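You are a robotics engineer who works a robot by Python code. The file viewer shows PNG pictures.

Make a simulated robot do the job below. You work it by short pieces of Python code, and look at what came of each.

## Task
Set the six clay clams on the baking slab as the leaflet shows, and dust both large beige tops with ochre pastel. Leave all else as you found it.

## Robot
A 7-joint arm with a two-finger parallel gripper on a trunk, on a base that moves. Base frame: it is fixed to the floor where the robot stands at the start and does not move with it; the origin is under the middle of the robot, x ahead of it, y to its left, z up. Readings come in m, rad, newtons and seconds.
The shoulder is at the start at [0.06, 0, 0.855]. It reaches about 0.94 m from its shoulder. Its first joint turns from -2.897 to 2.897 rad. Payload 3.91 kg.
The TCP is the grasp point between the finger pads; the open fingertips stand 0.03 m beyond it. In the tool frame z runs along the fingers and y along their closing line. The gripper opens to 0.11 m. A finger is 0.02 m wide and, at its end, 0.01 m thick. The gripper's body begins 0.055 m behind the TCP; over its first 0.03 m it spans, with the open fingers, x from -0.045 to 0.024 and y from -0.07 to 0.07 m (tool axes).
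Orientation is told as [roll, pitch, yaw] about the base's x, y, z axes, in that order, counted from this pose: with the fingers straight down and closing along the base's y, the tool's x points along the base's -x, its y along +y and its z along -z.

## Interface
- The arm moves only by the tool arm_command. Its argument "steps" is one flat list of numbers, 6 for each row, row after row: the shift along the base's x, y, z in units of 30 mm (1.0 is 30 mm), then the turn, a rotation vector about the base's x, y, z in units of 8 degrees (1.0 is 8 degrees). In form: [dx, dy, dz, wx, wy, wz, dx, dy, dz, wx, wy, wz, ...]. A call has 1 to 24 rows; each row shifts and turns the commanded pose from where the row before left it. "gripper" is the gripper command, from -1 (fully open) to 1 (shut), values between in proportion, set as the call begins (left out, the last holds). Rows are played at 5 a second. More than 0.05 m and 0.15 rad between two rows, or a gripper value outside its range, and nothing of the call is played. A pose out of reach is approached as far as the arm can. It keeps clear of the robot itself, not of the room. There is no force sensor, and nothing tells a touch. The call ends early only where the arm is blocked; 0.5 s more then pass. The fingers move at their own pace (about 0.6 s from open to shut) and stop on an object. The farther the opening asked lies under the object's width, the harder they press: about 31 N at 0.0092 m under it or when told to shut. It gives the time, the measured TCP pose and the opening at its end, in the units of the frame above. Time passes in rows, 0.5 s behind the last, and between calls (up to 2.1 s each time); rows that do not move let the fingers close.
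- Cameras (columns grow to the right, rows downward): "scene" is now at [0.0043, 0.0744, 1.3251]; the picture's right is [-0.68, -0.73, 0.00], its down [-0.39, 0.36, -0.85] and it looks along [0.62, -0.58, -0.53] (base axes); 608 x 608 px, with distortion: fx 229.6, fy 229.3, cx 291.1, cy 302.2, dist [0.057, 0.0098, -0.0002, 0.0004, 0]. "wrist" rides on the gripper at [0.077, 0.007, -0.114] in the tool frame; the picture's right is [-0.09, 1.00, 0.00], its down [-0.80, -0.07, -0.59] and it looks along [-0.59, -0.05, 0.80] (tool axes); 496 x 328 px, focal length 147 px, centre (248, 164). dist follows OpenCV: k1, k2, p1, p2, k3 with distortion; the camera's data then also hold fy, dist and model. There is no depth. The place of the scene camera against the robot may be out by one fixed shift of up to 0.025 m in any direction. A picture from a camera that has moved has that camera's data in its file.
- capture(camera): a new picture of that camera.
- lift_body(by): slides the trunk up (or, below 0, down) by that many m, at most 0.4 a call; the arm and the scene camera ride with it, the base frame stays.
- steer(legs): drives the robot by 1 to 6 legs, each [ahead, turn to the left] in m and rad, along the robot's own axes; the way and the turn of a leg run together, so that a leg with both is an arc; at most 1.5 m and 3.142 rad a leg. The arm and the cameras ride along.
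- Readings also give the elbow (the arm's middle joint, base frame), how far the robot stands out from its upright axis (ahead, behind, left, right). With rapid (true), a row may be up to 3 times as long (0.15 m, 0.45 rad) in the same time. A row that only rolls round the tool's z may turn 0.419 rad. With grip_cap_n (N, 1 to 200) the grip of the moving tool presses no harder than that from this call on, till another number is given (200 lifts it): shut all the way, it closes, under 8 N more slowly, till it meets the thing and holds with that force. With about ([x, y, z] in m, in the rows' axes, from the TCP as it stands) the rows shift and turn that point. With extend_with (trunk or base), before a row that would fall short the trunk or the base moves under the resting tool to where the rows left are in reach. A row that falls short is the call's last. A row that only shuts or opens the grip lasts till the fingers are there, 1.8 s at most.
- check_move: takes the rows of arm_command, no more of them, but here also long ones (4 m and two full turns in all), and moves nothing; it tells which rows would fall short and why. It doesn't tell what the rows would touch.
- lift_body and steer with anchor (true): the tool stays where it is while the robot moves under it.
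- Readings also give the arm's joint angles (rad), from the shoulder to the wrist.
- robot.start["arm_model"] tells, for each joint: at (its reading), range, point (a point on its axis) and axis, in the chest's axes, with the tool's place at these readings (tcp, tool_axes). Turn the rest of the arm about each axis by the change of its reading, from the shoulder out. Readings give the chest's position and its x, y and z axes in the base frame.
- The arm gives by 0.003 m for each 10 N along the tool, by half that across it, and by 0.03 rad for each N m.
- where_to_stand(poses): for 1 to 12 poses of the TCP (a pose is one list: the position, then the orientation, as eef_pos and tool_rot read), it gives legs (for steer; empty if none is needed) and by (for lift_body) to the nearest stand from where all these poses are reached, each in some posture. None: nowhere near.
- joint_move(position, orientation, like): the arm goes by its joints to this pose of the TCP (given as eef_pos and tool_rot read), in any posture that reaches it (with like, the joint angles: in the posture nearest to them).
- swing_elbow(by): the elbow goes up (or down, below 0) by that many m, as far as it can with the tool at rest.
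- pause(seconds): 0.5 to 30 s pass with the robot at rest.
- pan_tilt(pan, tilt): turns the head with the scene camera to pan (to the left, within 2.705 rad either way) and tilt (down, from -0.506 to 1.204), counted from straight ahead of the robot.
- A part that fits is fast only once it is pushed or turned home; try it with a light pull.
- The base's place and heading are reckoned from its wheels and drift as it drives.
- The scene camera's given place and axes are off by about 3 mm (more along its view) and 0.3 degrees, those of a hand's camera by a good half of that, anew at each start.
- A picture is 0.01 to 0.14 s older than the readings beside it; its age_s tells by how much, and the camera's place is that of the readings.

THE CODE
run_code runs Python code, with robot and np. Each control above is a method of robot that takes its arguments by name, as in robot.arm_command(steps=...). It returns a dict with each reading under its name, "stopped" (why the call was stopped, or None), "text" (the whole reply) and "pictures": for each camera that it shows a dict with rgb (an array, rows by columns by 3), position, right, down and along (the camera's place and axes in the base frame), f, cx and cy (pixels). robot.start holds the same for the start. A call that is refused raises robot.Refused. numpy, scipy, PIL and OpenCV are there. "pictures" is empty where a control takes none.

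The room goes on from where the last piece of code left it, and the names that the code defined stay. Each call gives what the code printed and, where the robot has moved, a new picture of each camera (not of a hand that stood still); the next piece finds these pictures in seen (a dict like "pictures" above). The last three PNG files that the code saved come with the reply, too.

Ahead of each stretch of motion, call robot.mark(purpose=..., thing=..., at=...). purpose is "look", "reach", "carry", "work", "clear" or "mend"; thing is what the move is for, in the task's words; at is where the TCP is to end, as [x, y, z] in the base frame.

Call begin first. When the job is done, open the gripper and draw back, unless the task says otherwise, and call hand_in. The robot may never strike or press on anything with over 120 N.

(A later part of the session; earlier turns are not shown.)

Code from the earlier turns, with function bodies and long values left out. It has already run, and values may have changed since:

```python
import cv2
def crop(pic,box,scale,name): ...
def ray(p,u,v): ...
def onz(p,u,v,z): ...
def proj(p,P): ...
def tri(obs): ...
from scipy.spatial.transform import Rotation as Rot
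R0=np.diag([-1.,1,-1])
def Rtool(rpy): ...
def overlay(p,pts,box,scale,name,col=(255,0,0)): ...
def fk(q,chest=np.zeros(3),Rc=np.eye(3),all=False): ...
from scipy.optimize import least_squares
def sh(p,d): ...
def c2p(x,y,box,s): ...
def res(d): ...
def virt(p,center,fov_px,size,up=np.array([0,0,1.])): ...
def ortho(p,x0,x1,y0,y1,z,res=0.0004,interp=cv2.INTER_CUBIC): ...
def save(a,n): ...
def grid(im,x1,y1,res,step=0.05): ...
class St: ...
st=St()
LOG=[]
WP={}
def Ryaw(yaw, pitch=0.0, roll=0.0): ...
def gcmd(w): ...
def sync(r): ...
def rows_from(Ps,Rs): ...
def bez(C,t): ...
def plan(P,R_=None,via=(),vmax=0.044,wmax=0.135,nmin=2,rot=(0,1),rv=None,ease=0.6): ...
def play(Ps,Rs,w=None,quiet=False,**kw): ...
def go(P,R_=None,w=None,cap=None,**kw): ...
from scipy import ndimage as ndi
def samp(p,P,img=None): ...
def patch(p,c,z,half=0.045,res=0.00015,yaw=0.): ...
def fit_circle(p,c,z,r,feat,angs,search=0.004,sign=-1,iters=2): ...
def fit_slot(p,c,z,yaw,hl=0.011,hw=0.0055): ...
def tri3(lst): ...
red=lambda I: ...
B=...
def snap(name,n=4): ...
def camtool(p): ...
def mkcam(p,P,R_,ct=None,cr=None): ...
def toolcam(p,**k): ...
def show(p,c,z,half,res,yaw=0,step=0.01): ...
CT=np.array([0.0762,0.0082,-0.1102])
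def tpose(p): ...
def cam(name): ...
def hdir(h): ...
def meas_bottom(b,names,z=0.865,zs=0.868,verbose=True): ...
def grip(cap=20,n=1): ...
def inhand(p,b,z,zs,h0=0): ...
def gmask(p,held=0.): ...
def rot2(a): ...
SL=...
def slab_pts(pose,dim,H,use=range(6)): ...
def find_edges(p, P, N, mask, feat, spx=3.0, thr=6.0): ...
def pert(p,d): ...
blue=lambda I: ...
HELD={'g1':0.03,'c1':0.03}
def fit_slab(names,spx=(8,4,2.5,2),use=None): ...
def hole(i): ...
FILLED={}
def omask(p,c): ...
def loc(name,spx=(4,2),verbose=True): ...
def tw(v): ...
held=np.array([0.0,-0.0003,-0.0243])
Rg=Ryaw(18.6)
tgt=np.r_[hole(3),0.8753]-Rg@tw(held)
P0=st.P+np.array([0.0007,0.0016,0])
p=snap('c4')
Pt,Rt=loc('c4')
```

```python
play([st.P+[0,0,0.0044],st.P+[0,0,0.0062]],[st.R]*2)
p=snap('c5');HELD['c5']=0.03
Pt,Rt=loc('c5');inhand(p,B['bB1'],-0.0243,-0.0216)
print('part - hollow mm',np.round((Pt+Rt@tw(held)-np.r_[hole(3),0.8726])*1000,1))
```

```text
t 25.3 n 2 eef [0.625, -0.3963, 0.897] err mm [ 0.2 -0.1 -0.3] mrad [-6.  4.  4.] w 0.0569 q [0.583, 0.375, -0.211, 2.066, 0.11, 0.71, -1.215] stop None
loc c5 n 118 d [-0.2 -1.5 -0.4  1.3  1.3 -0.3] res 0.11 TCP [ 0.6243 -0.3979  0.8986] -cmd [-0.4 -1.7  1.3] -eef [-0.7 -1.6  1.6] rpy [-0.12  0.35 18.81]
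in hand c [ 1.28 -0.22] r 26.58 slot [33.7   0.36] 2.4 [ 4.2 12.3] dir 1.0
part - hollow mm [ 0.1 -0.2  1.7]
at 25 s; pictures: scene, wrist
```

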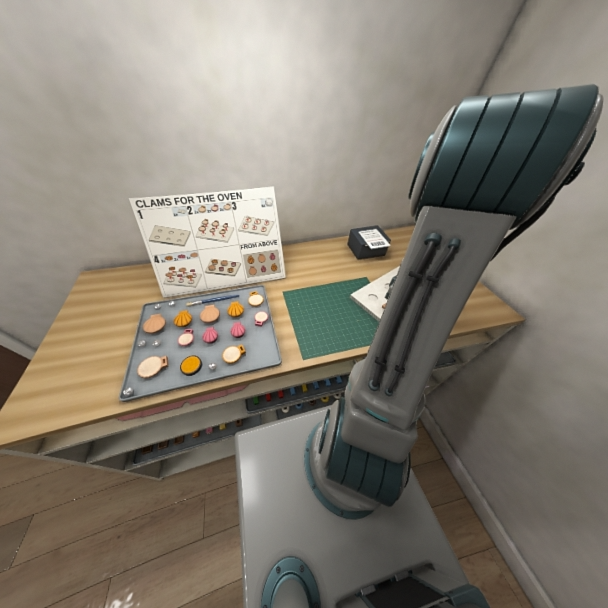

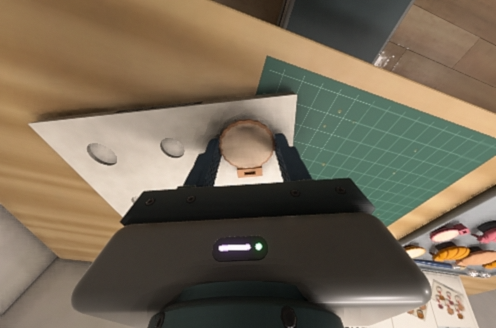

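```python
def plane_z(names,xr,yr,zs,res=0.0005,hp=4):
    sc=[]
    for z in zs:
        ims=[]
        for n in names:
            c=WP[n].get('cam2',cam(n));g=ortho(c,*xr,*yr,z,res).astype(float).sum(-1);g=ndi.gaussian_filter(g,1.5)-ndi.gaussian_filter(g,hp*2);ims.append((g-g.mean())/g.std())
        sc.append(np.mean([np.mean(ims[i]*ims[j]) for i in range(len(ims)) for j in range(i)]))
    return zs[int(np.argmax(sc))].round(4),np.round(max(sc),2)
zz=np.arange(0.842,0.856,0.0003)
print('mat',plane_z(['w1','w2','c1'],(0.57,0.68),(-0.25,-0.10),zz),plane_z(['w0','w1','c1'],(0.57,0.68),(-0.25,-0.10),zz))
# pan: top rim and foot
ims=[]
for z in (0.8495,0.865):
    ims.append(np.hstack([show(cam(n),[0.622,0.21],z,0.04,0.0002) for n in ('w1','w2','g1')]))
save(np.vstack(ims),'a.png')
ims=[]
for z in (0.8675,0.855):
    ims.append(np.hstack([show(cam(n),[0.628,0.085],z,0.03,0.00015,yaw=-74) for n in ('w0','g1','c1')]))
save(np.vstack(ims),'b.png')
save(np.hstack([show(WP[n]['cam2'],hole(5),0.8633,0.025,0.0001,yaw=19.5) for n in ('c1','c2','c4')]),'c.png')
print([np.round((np.r_[hole(5),0.8633]-WP[n]['cam2']['position']),3) for n in ('c1','c2','c4')])
```

```text
mat (np.float64(0.8477), np.float64(0.85)) (np.float64(0.8474), np.float64(0.44))
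[array([ 0.083, -0.156, -0.199]), array([ 0.132, -0.144, -0.155]), array([ 0.132, -0.144, -0.144])]
at 25 s; pictures: a.png, b.png, c.png
```

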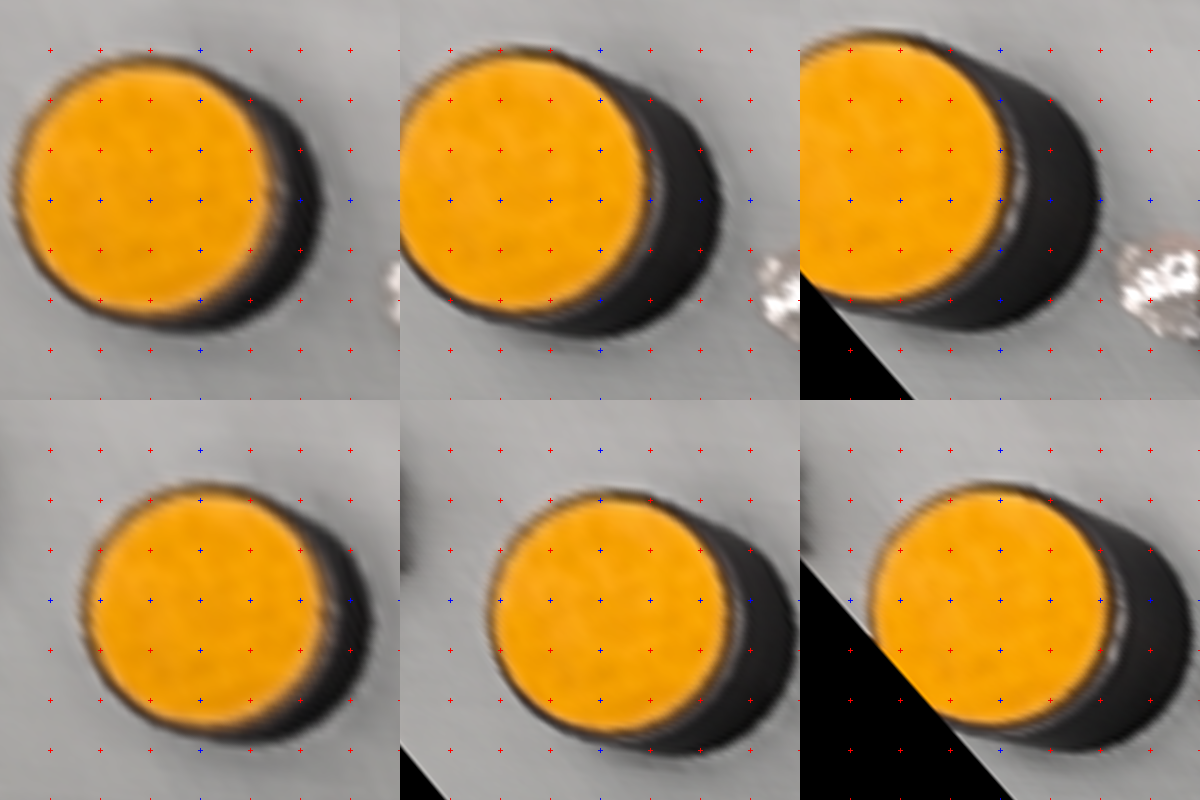

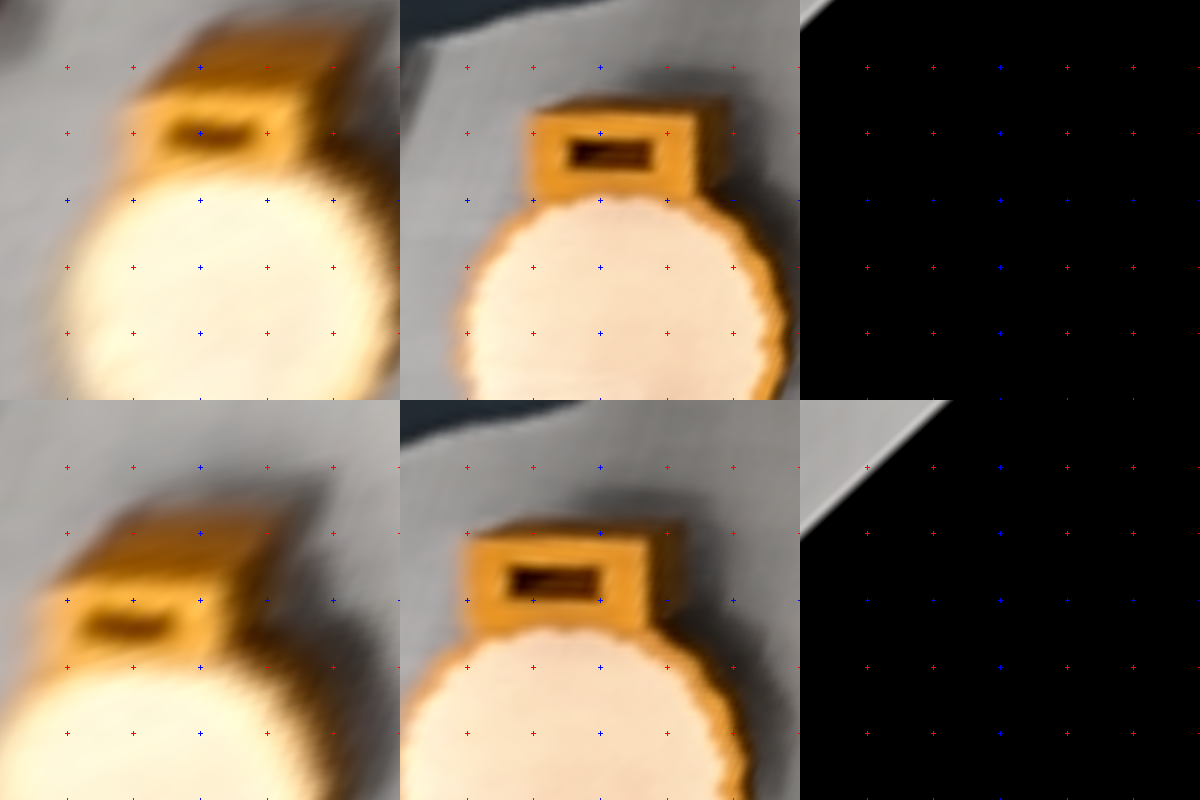

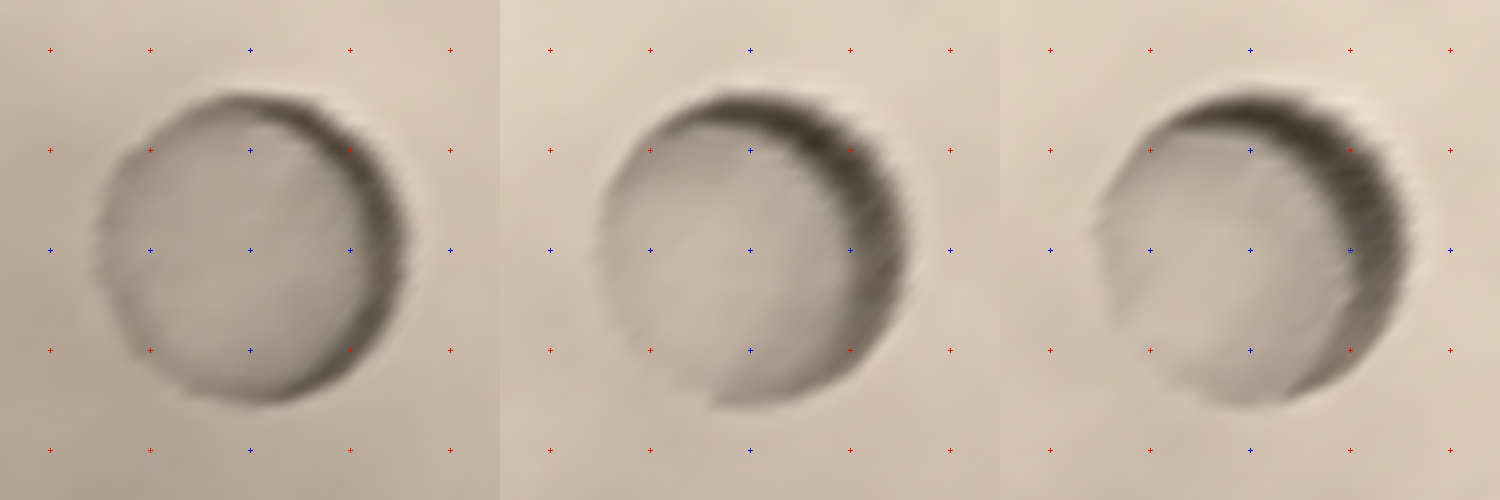

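```python
robot.mark(purpose="work", thing="press beige bottom shell home", at=[0.624,-0.398,0.897])
zc=0.8955  # commanded z at first touch
P0=st.P.copy()
def atz(z): return np.r_[P0[:2],z]
play([atz(zc+0.006),atz(zc+0.001),atz(zc-0.005),atz(zc-0.009)],[st.R]*4,grip_cap_n=30)
p=snap('c6');HELD['c6']=0.03
Pt,Rt=loc('c6');inhand(p,B['bB1'],-0.0243,-0.0216)
play([atz(zc-0.001),atz(zc+0.0012)],[st.R]*2)
p=snap('c7');HELD['c7']=0.03
Pt,Rt=loc('c7');inhand(p,B['bB1'],-0.0243,-0.0216)
```

```text
t 26.3 n 4 eef [0.625, -0.3957, 0.8965] err mm [ 0.2  0.5 10. ] mrad [ 0. -1.  2.] w 0.0568 q [0.59, 0.384, -0.206, 2.065, 0.117, 0.705, -1.222] stop None
loc c6 n 117 d [-0.4 -2.   0.6 -0.3  0.1 -0.7] res 0.11 TCP [ 0.6245 -0.3982  0.8968] -cmd [-0.3 -1.9 10.3] -eef [-0.5 -2.5  0.3] rpy [ 0.04  0.08 18.81]
in hand c [ 1.19 -0.33] r 26.63 slot [33.69  0.33] 2.3 [ 4.2 12.4] dir 1.2
t 27.2 n 2 eef [0.6244, -0.3952, 0.8977] err mm [-0.4  1.   1. ] mrad [-3.  6.  5.] w 0.0569 q [0.583, 0.377, -0.209, 2.066, 0.11, 0.709, -1.213] stop None
loc c7 n 116 d [ 0.1 -1.6  0.3 -0.3 -0.2 -0.2] res 0.11 TCP [ 0.6245 -0.398   0.8978] -cmd [-0.2 -1.8  1.1] -eef [ 0.1 -2.8  0.1] rpy [-0.03  0.34 18.83]
in hand c [ 1.11 -0.39] r 26.68 slot [33.7   0.32] 2.1 [ 4.2 12.4] dir 1.3
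at 27 s; pictures: scene, wrist
```

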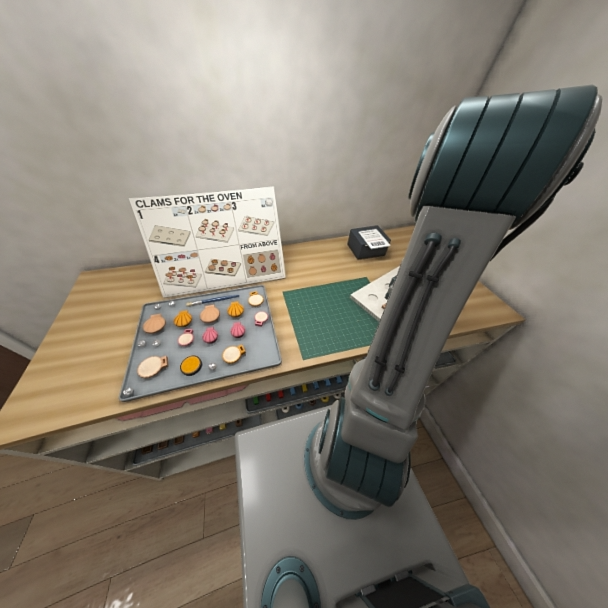

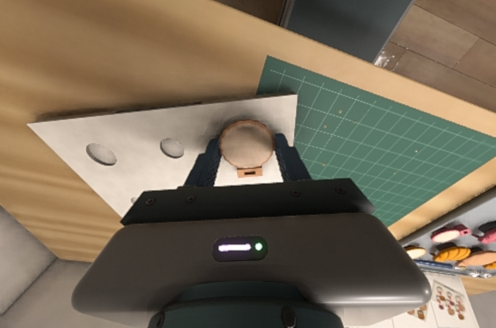

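```python
OFF=np.array([-0.0004,-0.0017,0.0013]);ROFF=R0@Rot.from_euler('xyz',np.radians([-0.08,0.35,0.2])).as_matrix()@R0
def cpose(p): return p['Pc']+OFF,p['Rc']@ROFF
def cam(name):
    p=WP[name] if isinstance(name,str) else name
    return mkcam(p,*(tpose(p) if p.get('name','w0')=='w0' else cpose(p)))
for n in('w1','w2','g1'): WP[n]['name']=n
def tpose_cmd(P,yaw): return np.array(P)-OFF,Ryaw(yaw-0.2)
def loc(name,spx=(4,2),verbose=True):
    p=WP[name];c=cam(p);m=omask(p,c);d=np.zeros(6)
    P,N,T=slab_pts(SL['pose'],SL['dim'],SL['H'],[i for i in range(6) if i not in FILLED])
    for sp in spx:
        q,n2,ok=find_edges(pert(c,d),P,N,m,blue,sp)
        f=lambda d:np.r_[((proj(pert(c,d),P[ok])-q[ok])*n2[ok]).sum(1)/0.5,d/np.array([.001]*2+[.003]+[.002]*3)*0.8]
        o=least_squares(f,d,loss='soft_l1',x_scale=1e-3);d=o.x
    c2=pert(c,d);Rt=Rot.from_rotvec(d[3:]).as_matrix()@cpose(p)[1];Pt=c2['position']-Rt@CT
    p['cam2']=c2;p['Pt']=Pt;p['Rt']=Rt
    if verbose: print('loc',name,'n',ok.sum(),'res',np.round(np.median(np.abs(o.fun[:-6]))*.5,2),'TCP',np.round(Pt,4),'-cmd-OFF',np.round((Pt-p['Pc']-OFF)*1000,1),'rpy',np.round(Rot.from_matrix(Rt@R0.T).as_euler('xyz',degrees=True),2))
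    return Pt,Rt
B.update(bB2=dict(c=[0.645,0.309],h=-81,r=0.028,d=0.0337),bP2=dict(c=[0.707,0.226],h=-12,r=0.021,d=0.025),bO1=dict(c=[0.803,0.004],h=2,r=0.0245,d=0.0295))
B['bP1'].update(c=[0.7245,0.001],h=151)
for k,ns in (('bO2',['w1','w2','g1']),('bB2',['w1']),('bP2',['w1','w2','g1']),('bP1',['w0','w1'])):
    print(k);meas_bottom(B[k],ns)
play([atz(zc-0.0008)],[st.R])
robot.mark(purpose="clear", thing="beige bottom shell", at=[0.624,-0.398,0.93])
play([st.P]*2,[st.R]*2,w=0.068,grip_cap_n=20)
FILLED[3]=(0.029,0.877)
robot.mark(purpose="reach", thing="ochre bottom shell", at=[0.6203,0.1035,0.889])
Pg,Rg=tpose_cmd([0.6203,0.1033,0.918],-74.5)
go(Pg,Rg,via=[st.P+[0,0,0.10],[0.62,-0.1,0.98],[0.62,0.1,0.98]],rot=(0.08,0.95),w=0.066)
p=snap('b2h');meas_bottom(B['bO2'],['b2h'])
save(show(cam(p),[0.6203,0.1033],0.865,0.06,0.00014,yaw=-74.5),'a.png')
```

```text
bO2
w1 [0.6189 0.0998] 0.0223 0.00019 [0.6265 0.0716] -73.6 [0.0042 0.0116] dir -74.9 0.0292
w2 [0.6197 0.1024] 0.0223 0.00018 [0.6272 0.0738] -73.4 [0.0044 0.0119] dir -75.3 0.0296
g1 [0.6192 0.1065] 0.0227 0.0003 [0.627 0.078] -74.7 [0.0043 0.012 ] dir -74.7 0.0295
   rim (array([0.61441564, 0.09600542, 0.87785062]), [array([ 0.4, -0.9]), array([ 0.8, -0.2]), array([-2. ,  1.5])]) slot (array([0.6214484 , 0.06971392, 0.88066911]), [array([ 0.6, -1. ]), array([ 0.9, -0.1]), array([-2.3,  1.5])])
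bB2
w1 [0.6446 0.3091] 0.0284 0.00054 [0.6453 0.2686] -82.1 [0.0042 0.0114] dir -89.0 0.0405
bP2
w1 [0.7092 0.2272] 0.0198 0.00073 [0.7428 0.2158] -9.3 [0.0089 0.0114] dir -18.8 0.0355
w2 [0.7043 0.2224] 0.0187 0.00015 [0.727  0.2139] -17.4 [0.0041 0.0108] dir -20.5 0.0243
g1 [0.7041 0.2263] 0.0202 0.00037 [0.7276 0.2194] -16.4 [0.0041 0.0111] dir -16.4 0.0245
   rim (array([0.71066027, 0.2321205 , 0.85954329]), [array([ 0.5, -0.9]), array([1.4, 0.6]), array([-2.5,  0.4])]) slot (array([0.73745928, 0.22220766, 0.86343614]), [array([ 3. , -3.8]), array([-0.1,  2.5]), array([-4.7,  1.8])])
bP1
w0 [0.7249 0.0019] 0.0202 0.00068 [0.7033 0.0135] 149.1 [0.0043 0.0107] dir 151.8 0.0245
w1 [ 0.723  -0.0012] 0.0194 0.00028 [0.7011 0.0105] 152.3 [0.0043 0.0117] dir 151.9 0.0249
   rim (array([ 0.72177253, -0.00103523,  0.86761237]), [array([ 0. , -0.2]), array([-0. ,  0.2])]) slot (array([0.70023303, 0.01050988, 0.87052214]), [array([ 0.1, -0.2]), array([-0. ,  0.3])])
t 27.8 n 1 eef [0.6245, -0.3974, 0.8967] err mm [-0.3 -1.2  2. ] mrad [-3.  6.  5.] w 0.0569 q [0.585, 0.379, -0.209, 2.066, 0.11, 0.705, -1.215] stop None
t 28.5 n 2 eef [0.6245, -0.3974, 0.8967] err mm [-0.3 -1.2  2. ] mrad [-3.  6.  5.] w 0.0679 q [0.585, 0.379, -0.209, 2.066, 0.112, 0.707, -1.215] stop None
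t 32.2 n 16 eef [0.6211, 0.1048, 0.9183] err mm [ 0.4 -0.2  1.6] mrad [-3.  7. -3.] w 0.066 q [-0.279, 0.202, 0.358, 2.267, -0.106, 0.695, 1.997] stop None
b2h [0.6188 0.102 ] 0.0226 0.00022 [0.6263 0.0746] -71.9 [0.0045 0.0116] dir -74.7 0.0284
at 32 s; pictures: scene, wrist, a.png
```

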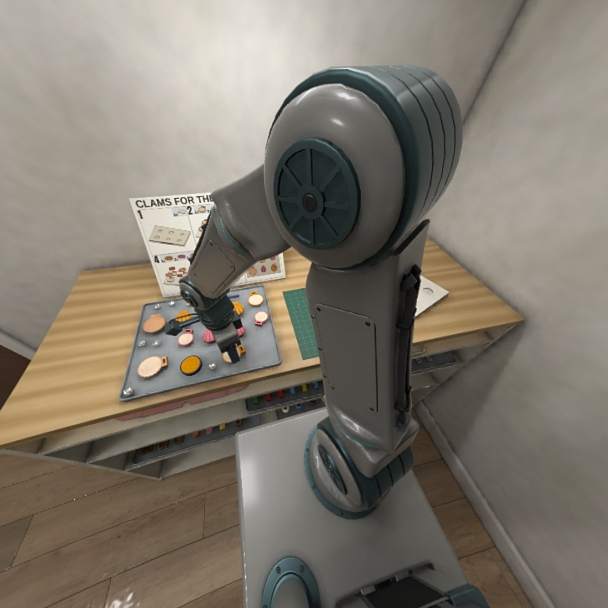

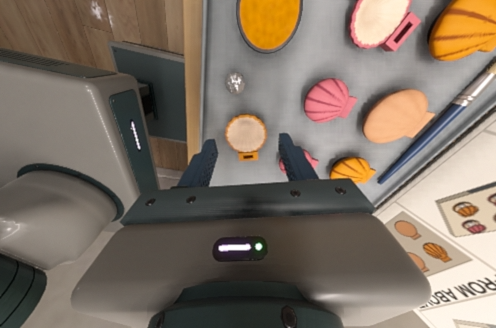

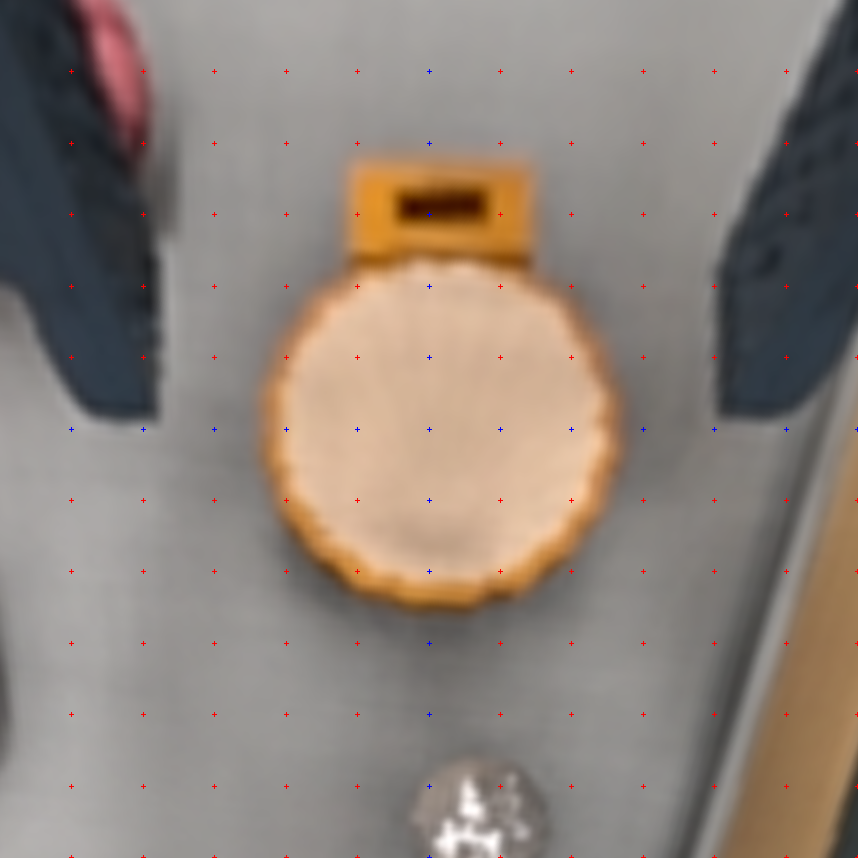

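```python
def shift_between(ca,cb,xr,yr,z,res=0.0003):
    g=[]
    for c in (ca,cb):
        a=ortho(c,*xr,*yr,z,res).astype(np.float32).sum(-1);a=ndi.gaussian_filter(a,2)-ndi.gaussian_filter(a,10);g.append(a)
    m=25;r=cv2.matchTemplate(g[1],g[0][m:-m,m:-m],cv2.TM_CCOEFF_NORMED);k=np.unravel_index(r.argmax(),r.shape)
    return np.round(-(np.array(k)-m)*res*1000,1),round(float(r.max()),2)
def rcam(n): return mkcam(WP[n],*tpose(WP[n]))
for n in ('w0','w1','g1'):
    print(n,'cmd',shift_between(cam('w2'),cam(n),(0.54,0.64),(-0.16,-0.06),0.8476),'read',shift_between(rcam('w2'),rcam(n),(0.54,0.64),(-0.16,-0.06),0.8476))
for n in ('w1','g1','b2h'):
    print(n,'cmd',shift_between(cam('w2'),cam(n),(0.59,0.65),(0.06,0.135),0.865),'read',shift_between(rcam('w2'),rcam(n),(0.59,0.65),(0.06,0.135),0.865))
for n in WP: print(n,np.round((tpose(WP[n])[0]-WP[n]['Pc'])*1000,1),np.round(Rot.from_matrix(tpose(WP[n])[1]@WP[n]['Rc'].T).as_rotvec()*1000,1))
for P,Rr,r in LOG: print(r['chest position'],r['robot x, y, heading'],r['chest axes'][1][0])
```

```text
w0 cmd (array([0.6, 0.3]), 0.83) read (array([ 0.9, -0.9]), 0.84)
w1 cmd (array([-0.6, -1.5]), 0.96) read (array([1.2, 0.3]), 0.97)
g1 cmd (array([0.3, 2.7]), 0.96) read (array([0.6, 0.9]), 0.96)
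w1 cmd (array([-0.6, -2.4]), 0.96) read (array([0.9, 0.3]), 0.96)
g1 cmd (array([-0.3,  4.2]), 0.98) read (array([1.2, 3.3]), 0.98)
b2h cmd (array([-0.6, -0.9]), 0.56) read (array([ 0.9, -1.2]), 0.54)
w0 [ 0.4 -1.6  1.2] [0.4 2.5 0.5]
w1 [0.5 1.1 2.1] [2.3 2.6 3.1]
w2 [-0.7 -1.   1.1] [1.3 2.9 2.4]
g1 [ 0.3 -2.2  1.8] [-1.2  7.1 -1.6]
c1 [ 0.1 -1.   1.7] [-3.4  6.4 -3.4]
c2 [ 0.7 -0.7  1.1] [-4.3  4.4  2.5]
c3 [0.4 0.8 1.7] [-3.1  5.6  4.2]
c4 [ 0.3 -0.5  5. ] [0.7 1.5 4.8]
c5 [-0.1 -0.3  1.7] [-5.2  3.8  4. ]
c6 [0.  0.1 9.7] [0.4 1.5 4.4]
c7 [-0.3 -0.2  0.7] [-2.2  5.6  4.2]
b2h [ 1.2 -0.5  1.3] [-1.7  4.6 -2.2]
[0.2631, -0.0931, 1.0047] [0.2656, -0.091, -0.021] 0.0226
[0.2631, -0.093, 1.0048] [0.2656, -0.091, -0.021] 0.0227
[0.2631, -0.093, 1.0048] [0.2656, -0.091, -0.021] 0.0226
[0.2631, -0.0934, 1.0048] [0.2656, -0.091, -0.021] 0.0233
[0.2631, -0.093, 1.0047] [0.2656, -0.091, -0.021] 0.0227
[0.2633, -0.0931, 1.0048] [0.2656, -0.091, -0.021] 0.0227
[0.2632, -0.0931, 1.0047] [0.2656, -0.091, -0.021] 0.0226
[0.2612, -0.0919, 1.0041] [0.2656, -0.091, -0.021] 0.0227
[0.2625, -0.092, 1.0033] [0.2656, -0.091, -0.021] 0.0226
[0.2616, -0.0923, 1.0032] [0.2656, -0.091, -0.021] 0.0226
[0.2625, -0.0924, 1.0033] [0.2656, -0.091, -0.021] 0.0227
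[0.2624, -0.0924, 1.0034] [0.2656, -0.091, -0.021] 0.0226
[0.2624, -0.0924, 1.0034] [0.2656, -0.091, -0.021] 0.0226
[0.2622, -0.0924, 1.0035] [0.2656, -0.091, -0.021] 0.0226
at 32 s; pictures: none, as the robot has not moved
```

```python
def cpose(p):
    P1,R1=tpose(p);P2,R2=p['Pc']+OFF,p['Rc']@ROFF
    return 0.5*(P1+P2+np.array([0,0,0])),Rot.from_matrix([R1,R2]).mean().as_matrix()
def yawof(R_): return Rot.from_matrix(R_@R0.T).as_euler('xyz',degrees=True)[2]
def wrap(a): return (a+180)%360-180
ZG=0.8892
def pick_bottom(k,hov):
    b=B[k];c,s,an=meas_bottom(b,[hov])[0];h=np.degrees(np.arctan2(*(s-c)[::-1]));c=0.5*(c+s-b['d']*hdir(h))
    Pt,Rt=cpose(WP[hov]);dy=wrap(h-yawof(Rt));d=np.r_[c,ZG]-Pt
    print('move',np.round(d*1000,1),round(dy,1));assert np.abs(d[:2]).max()<0.008 and abs(dy)<8
    go(st.P+d,Ryaw(yawof(st.R)+dy),via=[st.P+d*[1,1,0.4]],vmax=0.016)
    grip(20);p=snap(k+'g');HELD[k+'g']=b['r']+.002
    c,s=inhand(p,b,-0.0243,-0.0216);return c,s
def held_of(k,name):
    b=B[k];c,s=inhand(WP[name],b,-0.0243,-0.0216)
    h=np.degrees(np.arctan2(s[1]+0.0003,b['d']));return np.array([s[0]-b['d'],-0.0003,-0.0243]),h
def carry_bottom(k,i,lift=0.10,rvz=None):
    b=B[k];hd,h=held_of(k,k+'g');yaw=np.degrees(SL['pose'][2])-h-0.2
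    Rg=Ryaw(yaw);tgt=np.r_[hole(i),0.8726]-Rg@tw(hd)-OFF
    robot.mark(purpose="carry", thing=b['name']+" to the baking slab", at=[float(x) for x in tgt])
    rv=None if rvz is None else [0,0,np.radians(rvz(yaw-yawof(st.R)))]
    go(tgt+[0,0,0.008],Rg,via=[st.P+[0,0,lift],0.5*(st.P+tgt)+[0,0,0.06],tgt+[0,0,lift]],rot=(0.1,0.9),rv=rv)
    p=snap(k+'h');HELD[k+'h']=b['r']+.002;Pt,Rt=loc(k+'h');hd,h=held_of(k,k+'h')
    e=Pt+Rt@tw(hd)-np.r_[hole(i),0.8726];ey=yawof(Rt)+h-np.degrees(SL['pose'][2])
    print('part - hollow mm',np.round(e*1000,1),'yaw',round(ey,2));return e,ey
def seat_bottom(k,i,e,ey,press=0.002):
    b=B[k];P0=st.P-e*[1,1,0];Rg=Ryaw(yawof(st.R)-ey)
    play([P0+[0,0,-0.002],P0+[0,0,-0.55*e[2]],P0+[0,0,-e[2]-press]],[Rg]*3)
    p=snap(k+'s');HELD[k+'s']=b['r']+.002;Pt,Rt=loc(k+'s');hd,h=held_of(k,k+'s')
    e=Pt+Rt@tw(hd)-np.r_[hole(i),0.8726];print('seated: part - hollow mm',np.round(e*1000,1),'yaw',round(yawof(Rt)+h-np.degrees(SL['pose'][2]),2));return e
for k,n in dict(bO1='ochre',bO2='ochre',bP1='pink',bP2='pink',bB2='beige').items(): B[k]['name']=n+' bottom shell'
B['bO2']['d']=B['bO1']['d']=0.029;B['bB2']['d']=0.0336
pick_bottom('bO2','b2h')
e,ey=carry_bottom('bO2',0)
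save(np.hstack([show(toolcam(WP[n]),[0.005,0],-0.0243,0.05,0.00014) for n in('bO2g','bO2h')]),'a.png')
```

```text
b2h [0.6196 0.1024] 0.0226 0.00022 [0.627  0.0749] -72.0 [0.0045 0.0116] dir -74.8 0.0285
move [ -1.6  -1.2 -28.8] -0.2
t 33.0 n 2 eef [0.6191, 0.1034, 0.889] err mm [ 0.  -0.4  1.1] mrad [-2.  7.  2.] w 0.066 q [-0.3, 0.262, 0.339, 2.299, -0.147, 0.606, 2.032] stop None
t 34.0 n 1 eef [0.6186, 0.1028, 0.8896] err mm [-0.5 -1.   1.7] mrad [-2.  7.  2.] w 0.049 q [-0.3, 0.264, 0.339, 2.297, -0.148, 0.607, 2.032] stop None
in hand c [ 0.82 -0.11] r 22.71 slot [29.33  0.  ] -0.1 [ 4.7 11.9] dir 0.2
in hand c [ 0.82 -0.11] r 22.71 slot [29.33  0.  ] -0.1 [ 4.7 11.9] dir 0.2
t 37.9 n 17 eef [0.7048, -0.3689, 0.9036] err mm [ 0.4 -1.1 -0. ] mrad [-2. -2. -1.] w 0.049 q [0.595, 0.443, -0.009, 1.918, 0.005, 0.777, -0.956] stop None
loc bO2h n 160 res 0.12 TCP [ 0.7044 -0.3703  0.9044] -cmd-OFF [ 0.4 -0.8 -0.5] rpy [-0.07 -0.03 18.82]
in hand c [ 0.77 -0.11] r 22.61 slot [29.45  0.19] 1.2 [ 4.3 12. ] dir 0.6
part - hollow mm [ 0.5 -0.8  7.5] yaw 0.21
at 38 s; pictures: scene, wrist, a.png
```

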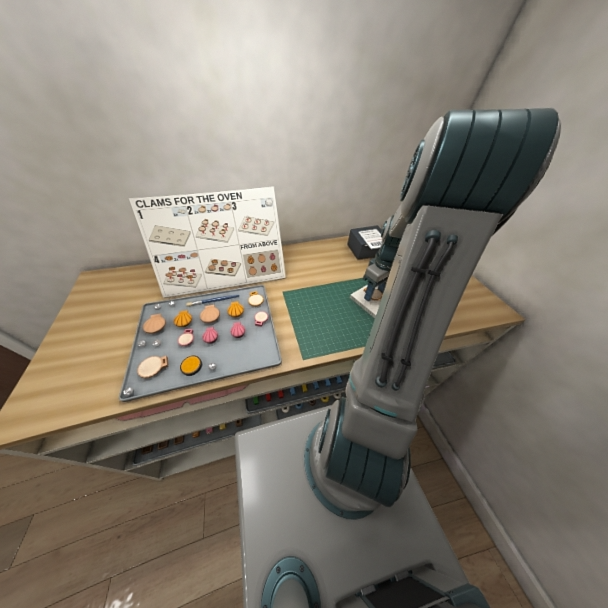

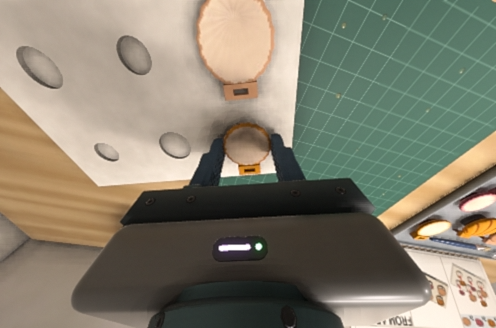

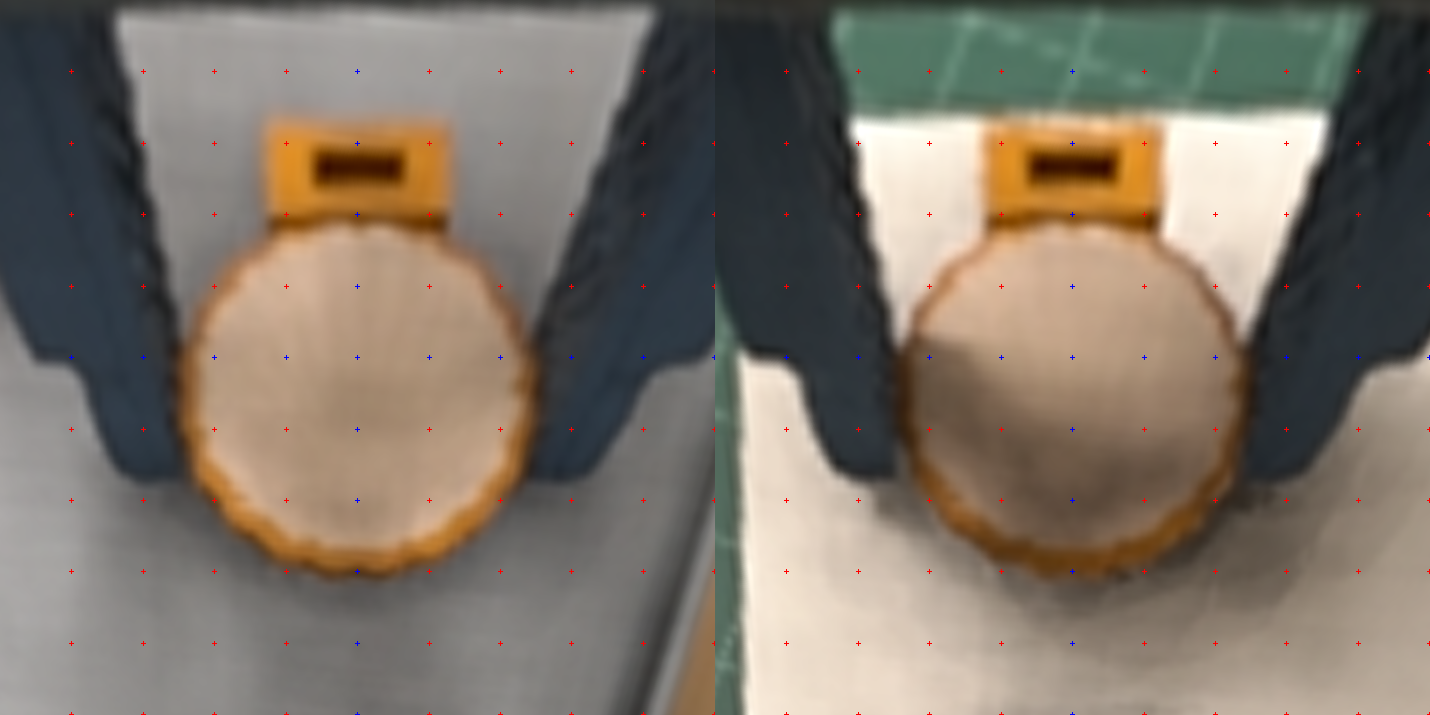

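```python
def release(name,w):
    robot.mark(purpose="clear", thing=name, at=[float(x) for x in st.P+[0,0,0.03]])
    play([st.P+[0,0,0.001],st.P+[0,0,0.0012]],[st.R]*2,w=w,quiet=True)
def hover_bottom(k,w,rvz=None,z=0.918):
    b=B[k];Pg,Rg=tpose_cmd([*b['c'],z],b['h'])
    robot.mark(purpose="reach", thing=b['name'], at=[*map(float,b['c']),ZG])
    rv=None if rvz is None else [0,0,np.radians(rvz(b['h']-0.2-yawof(st.R)))]
    go(Pg,Rg,via=[st.P+[0,0,0.10],0.5*(st.P+Pg)+[0,0,0.06],Pg+[0,0,0.06]],rot=(0.08,0.95),w=w,rv=rv)
    p=snap(k+'v');meas_bottom(b,[k+'v'])
    save(show(cam(p),b['c'],0.865,0.06,0.00014,yaw=b['h']),'a.png')
e=seat_bottom('bO2',0,e,ey)
assert abs(e[2])<0.0015
release('ochre bottom shell',0.062);FILLED[0]=(0.025,0.877)
B['bB2'].update(c=[0.644,0.309],h=-82)
hover_bottom('bB2',0.074)
```

```text
t 38.7 n 3 eef [0.7044, -0.3675, 0.896] err mm [ 0.5 -0.4  1.9] mrad [-1. -1.  3.] w 0.049 q [0.595, 0.456, -0.007, 1.925, 0.007, 0.759, -0.956] stop None
loc bO2s n 149 res 0.1 TCP [ 0.7041 -0.3693  0.8966] -cmd-OFF [ 0.6 -0.6  1.2] rpy [-1.000e-02  0.000e+00  1.871e+01]
in hand c [ 0.81 -0.13] r 22.62 slot [29.47  0.2 ] 1.2 [ 4.3 11.9] dir 0.7
seated: part - hollow mm [ 0.2  0.2 -0.3] yaw 0.12
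t 43.3 n 18 eef [0.6453, 0.3109, 0.9175] err mm [0.9 0.2 0.8] mrad [-1.  3.  1.] w 0.0742 q [-0.73, 0.538, 0.255, 1.731, -0.164, 0.895, 2.464] stop None
bB2v [0.6429 0.3064] 0.0271 0.00032 [0.6463 0.2721] -83.8 [0.0042 0.0119] dir -84.3 0.0345
at 43 s; pictures: scene, wrist, a.png
```

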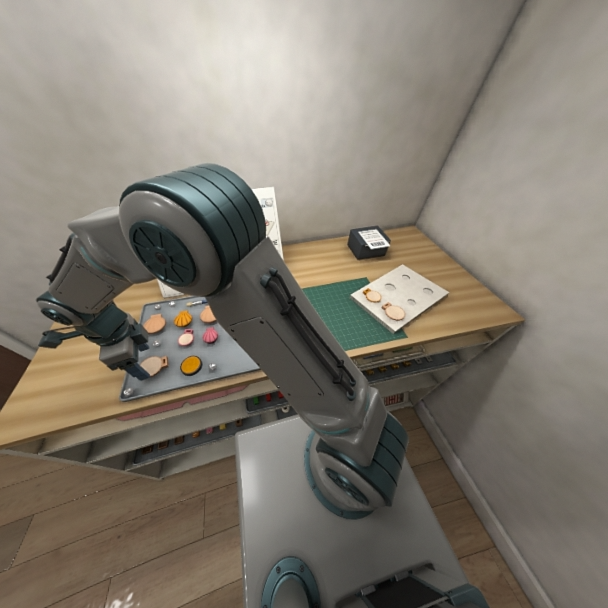

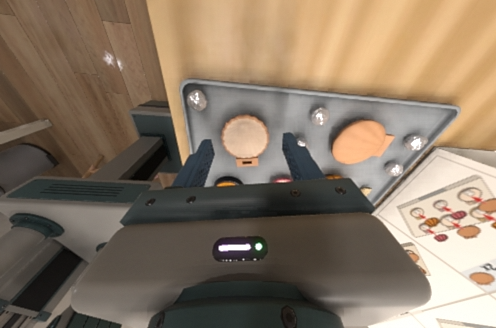

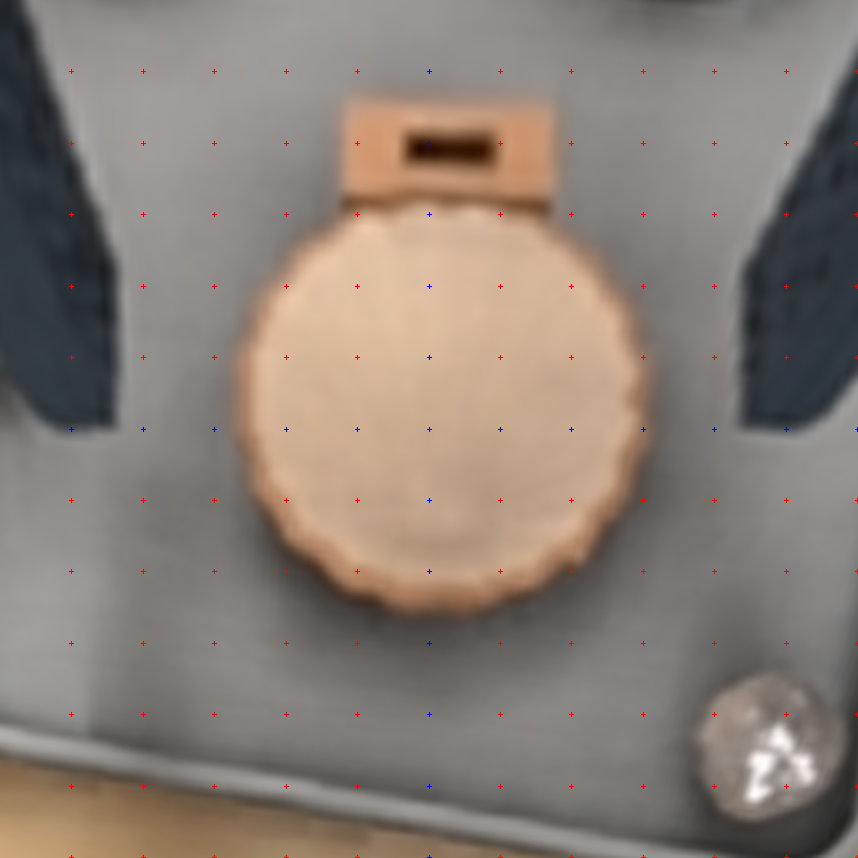

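```python
pick_bottom('bB2','bB2v')
e,ey=carry_bottom('bB2',1)
assert np.abs(e[:2]).max()<0.004
e=seat_bottom('bB2',1,e,ey)
assert abs(e[2])<0.0015
release('beige bottom shell',0.066);FILLED[1]=(0.029,0.877)
hover_bottom('bO1',0.066)
```

```text
bB2v [0.6429 0.3064] 0.0271 0.00032 [0.6463 0.2721] -83.8 [0.0042 0.0119] dir -84.3 0.0345
move [ -2.2  -4.6 -28.7] -2.2
t 44.1 n 2 eef [0.6438, 0.3069, 0.8891] err mm [1.6 0.8 1.1] mrad [-1.  2.  1.] w 0.0742 q [-0.742, 0.567, 0.232, 1.773, -0.168, 0.82, 2.501] stop None
t 45.5 n 1 eef [0.6435, 0.3067, 0.8892] err mm [1.3 0.6 1.2] mrad [-1.  2.  3.] w 0.0572 q [-0.742, 0.567, 0.232, 1.773, -0.168, 0.822, 2.501] stop None
in hand c [ 0.73 -0.4 ] r 28.15 slot [34.99  0.42] 1.8 [ 4.3 12. ] dir 1.4
in hand c [ 0.73 -0.4 ] r 28.15 slot [34.99  0.42] 1.8 [ 4.3 12. ] dir 1.4
t 49.9 n 20 eef [0.7334, -0.4496, 0.9044] err mm [ 1.3 -0.9  0.8] mrad [-0.  4.  1.] w 0.0572 q [0.716, 0.602, 0.038, 1.639, -0.031, 0.904, -1.005] stop None
loc bB2h n 137 res 0.11 TCP [ 0.7338 -0.4507  0.9052] -cmd-OFF [ 2.2 -0.3  0.3] rpy [ 0.    0.3  18.19]
in hand c [ 2.39 -0.23] r 26.64 slot [35.14  0.62] 2.0 [ 4.3 11.9] dir 1.5
part - hollow mm [ 2.2 -0.3  8.3] yaw 0.17
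t 50.9 n 3 eef [0.7316, -0.4484, 0.8971] err mm [ 1.7 -0.   3.8] mrad [-2.  3.  4.] w 0.0572 q [0.719, 0.609, 0.037, 1.651, -0.031, 0.881, -1.007] stop None
loc bB2s n 128 res 0.12 TCP [ 0.7317 -0.4507  0.8979] -cmd-OFF [ 2.2 -0.7  3.3] rpy [-0.16  0.23 18.21]
in hand c [ 1.78 -0.21] r 26.31 slot [33.28  0.71] 3.1 [ 4.1 11.7] dir 1.7
seated: part - hollow mm [-1.7 -1.   1. ] yaw 0.34
t 54.9 n 13 eef [0.804, 0.0041, 0.9169] err mm [ 0.6 -1.6  0.2] mrad [-1. -0. -4.] w 0.0661 q [-0.113, 0.473, 0.143, 1.829, -0.093, 0.846, 0.251] stop None
bO1v [0.7997 0.0071] 0.0226 0.00011 [0.8276 0.0094] 5.6 [0.0045 0.0123] dir 4.8 0.0279
at 55 s; pictures: scene, wrist, a.png
```

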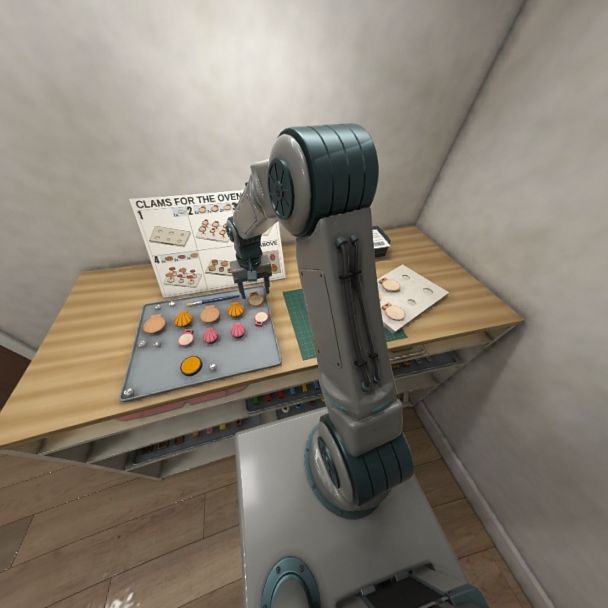

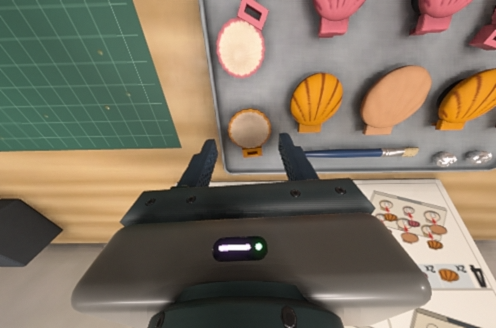

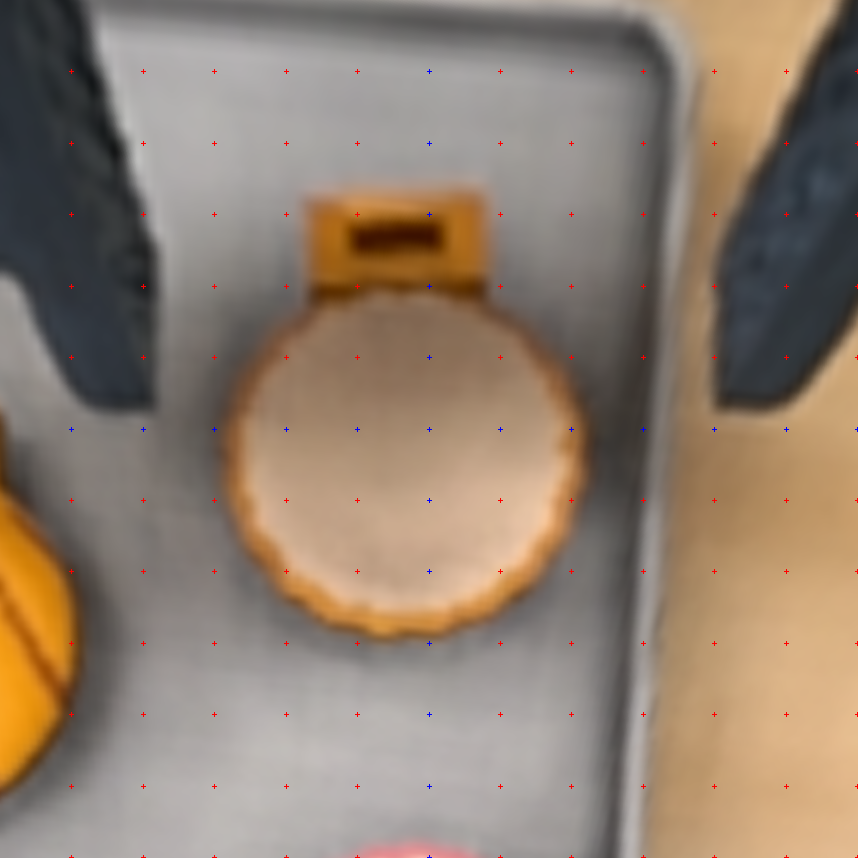

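```python
save(np.hstack([show(toolcam(WP[n]),[0.005,0],-0.0243,0.045,0.00018) for n in('c4','bB2h','bB2s')]),'b.png')
B['bO1'].update(c=[0.7995,0.007],h=4.5)
play([st.P],[st.R],w=0.060,quiet=True) if False else None
def pick_bottom(k,hov,w=None):
    b=B[k];c,s,an=meas_bottom(b,[hov])[0];h=np.degrees(np.arctan2(*(s-c)[::-1]));c=0.5*(c+s-b['d']*hdir(h))
    Pt,Rt=cpose(WP[hov]);dy=wrap(h-yawof(Rt));d=np.r_[c,ZG]-Pt
    print('move',np.round(d*1000,1),round(dy,1));assert np.abs(d[:2]).max()<0.008 and abs(dy)<8
    go(st.P+d,Ryaw(yawof(st.R)+dy),via=[st.P+d*[1,1,0.3]],vmax=0.013,w=w)
    grip(20);p=snap(k+'g');HELD[k+'g']=b['r']+.002
    c,s=inhand(p,b,-0.0243,-0.0216);return c,s
pick_bottom('bO1','bO1v',w=0.060)
e,ey=carry_bottom('bO1',5)
p=WP['bO1h'];c=p['cam2']
save(np.hstack([show(c,hole(i),0.8726,0.045,0.00018,yaw=19.58) for i in (3,0,1)]),'a.png')
```

```text
bO1v [0.7995 0.0074] 0.0225 0.00021 [0.8276 0.0094] 5.6 [0.0045 0.0123] dir 4.1 0.0281
move [ -5.1   2.8 -28.3] 2.3
t 55.8 n 3 eef [0.7988, 0.0075, 0.8941] err mm [ 0.5 -1.   5.7] mrad [-9. -3. -1.] w 0.0597 q [-0.122, 0.504, 0.145, 1.862, -0.112, 0.782, 0.236] stop None
t 56.7 n 1 eef [0.7993, 0.0052, 0.8934] err mm [ 1.  -3.3  5. ] mrad [-18.   2.  -1.] w 0.0489 q [-0.124, 0.504, 0.14, 1.861, -0.119, 0.789, 0.237] stop None
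in hand c [-1.    0.18] r 21.78 slot [23.61  1.45] 9.9 [11.1 17.8] dir 2.9
in hand c [-1.    0.18] r 21.78 slot [23.61  1.45] 9.9 [11.1 17.8] dir 2.9
t 60.4 n 16 eef [0.6869, -0.5561, 0.9043] err mm [-0.1 -0.3  0.7] mrad [ 1.  2. -3.] w 0.0491 q [0.883, 0.709, 0.007, 1.44, -0.007, 0.995, -1.171] stop None
loc bO1h n 93 res 0.11 TCP [ 0.6875 -0.558   0.9058] -cmd-OFF [ 0.9 -0.5  0.9] rpy [-0.07  0.15 15.72]
in hand c [-0.93  0.06] r 21.89 slot [26.89  0.24] -1.0 [ 4.2 11.9] dir 0.4
part - hollow mm [4.  0.4 8.9] yaw -2.78
at 60 s; pictures: scene, wrist, b.png, a.png
```

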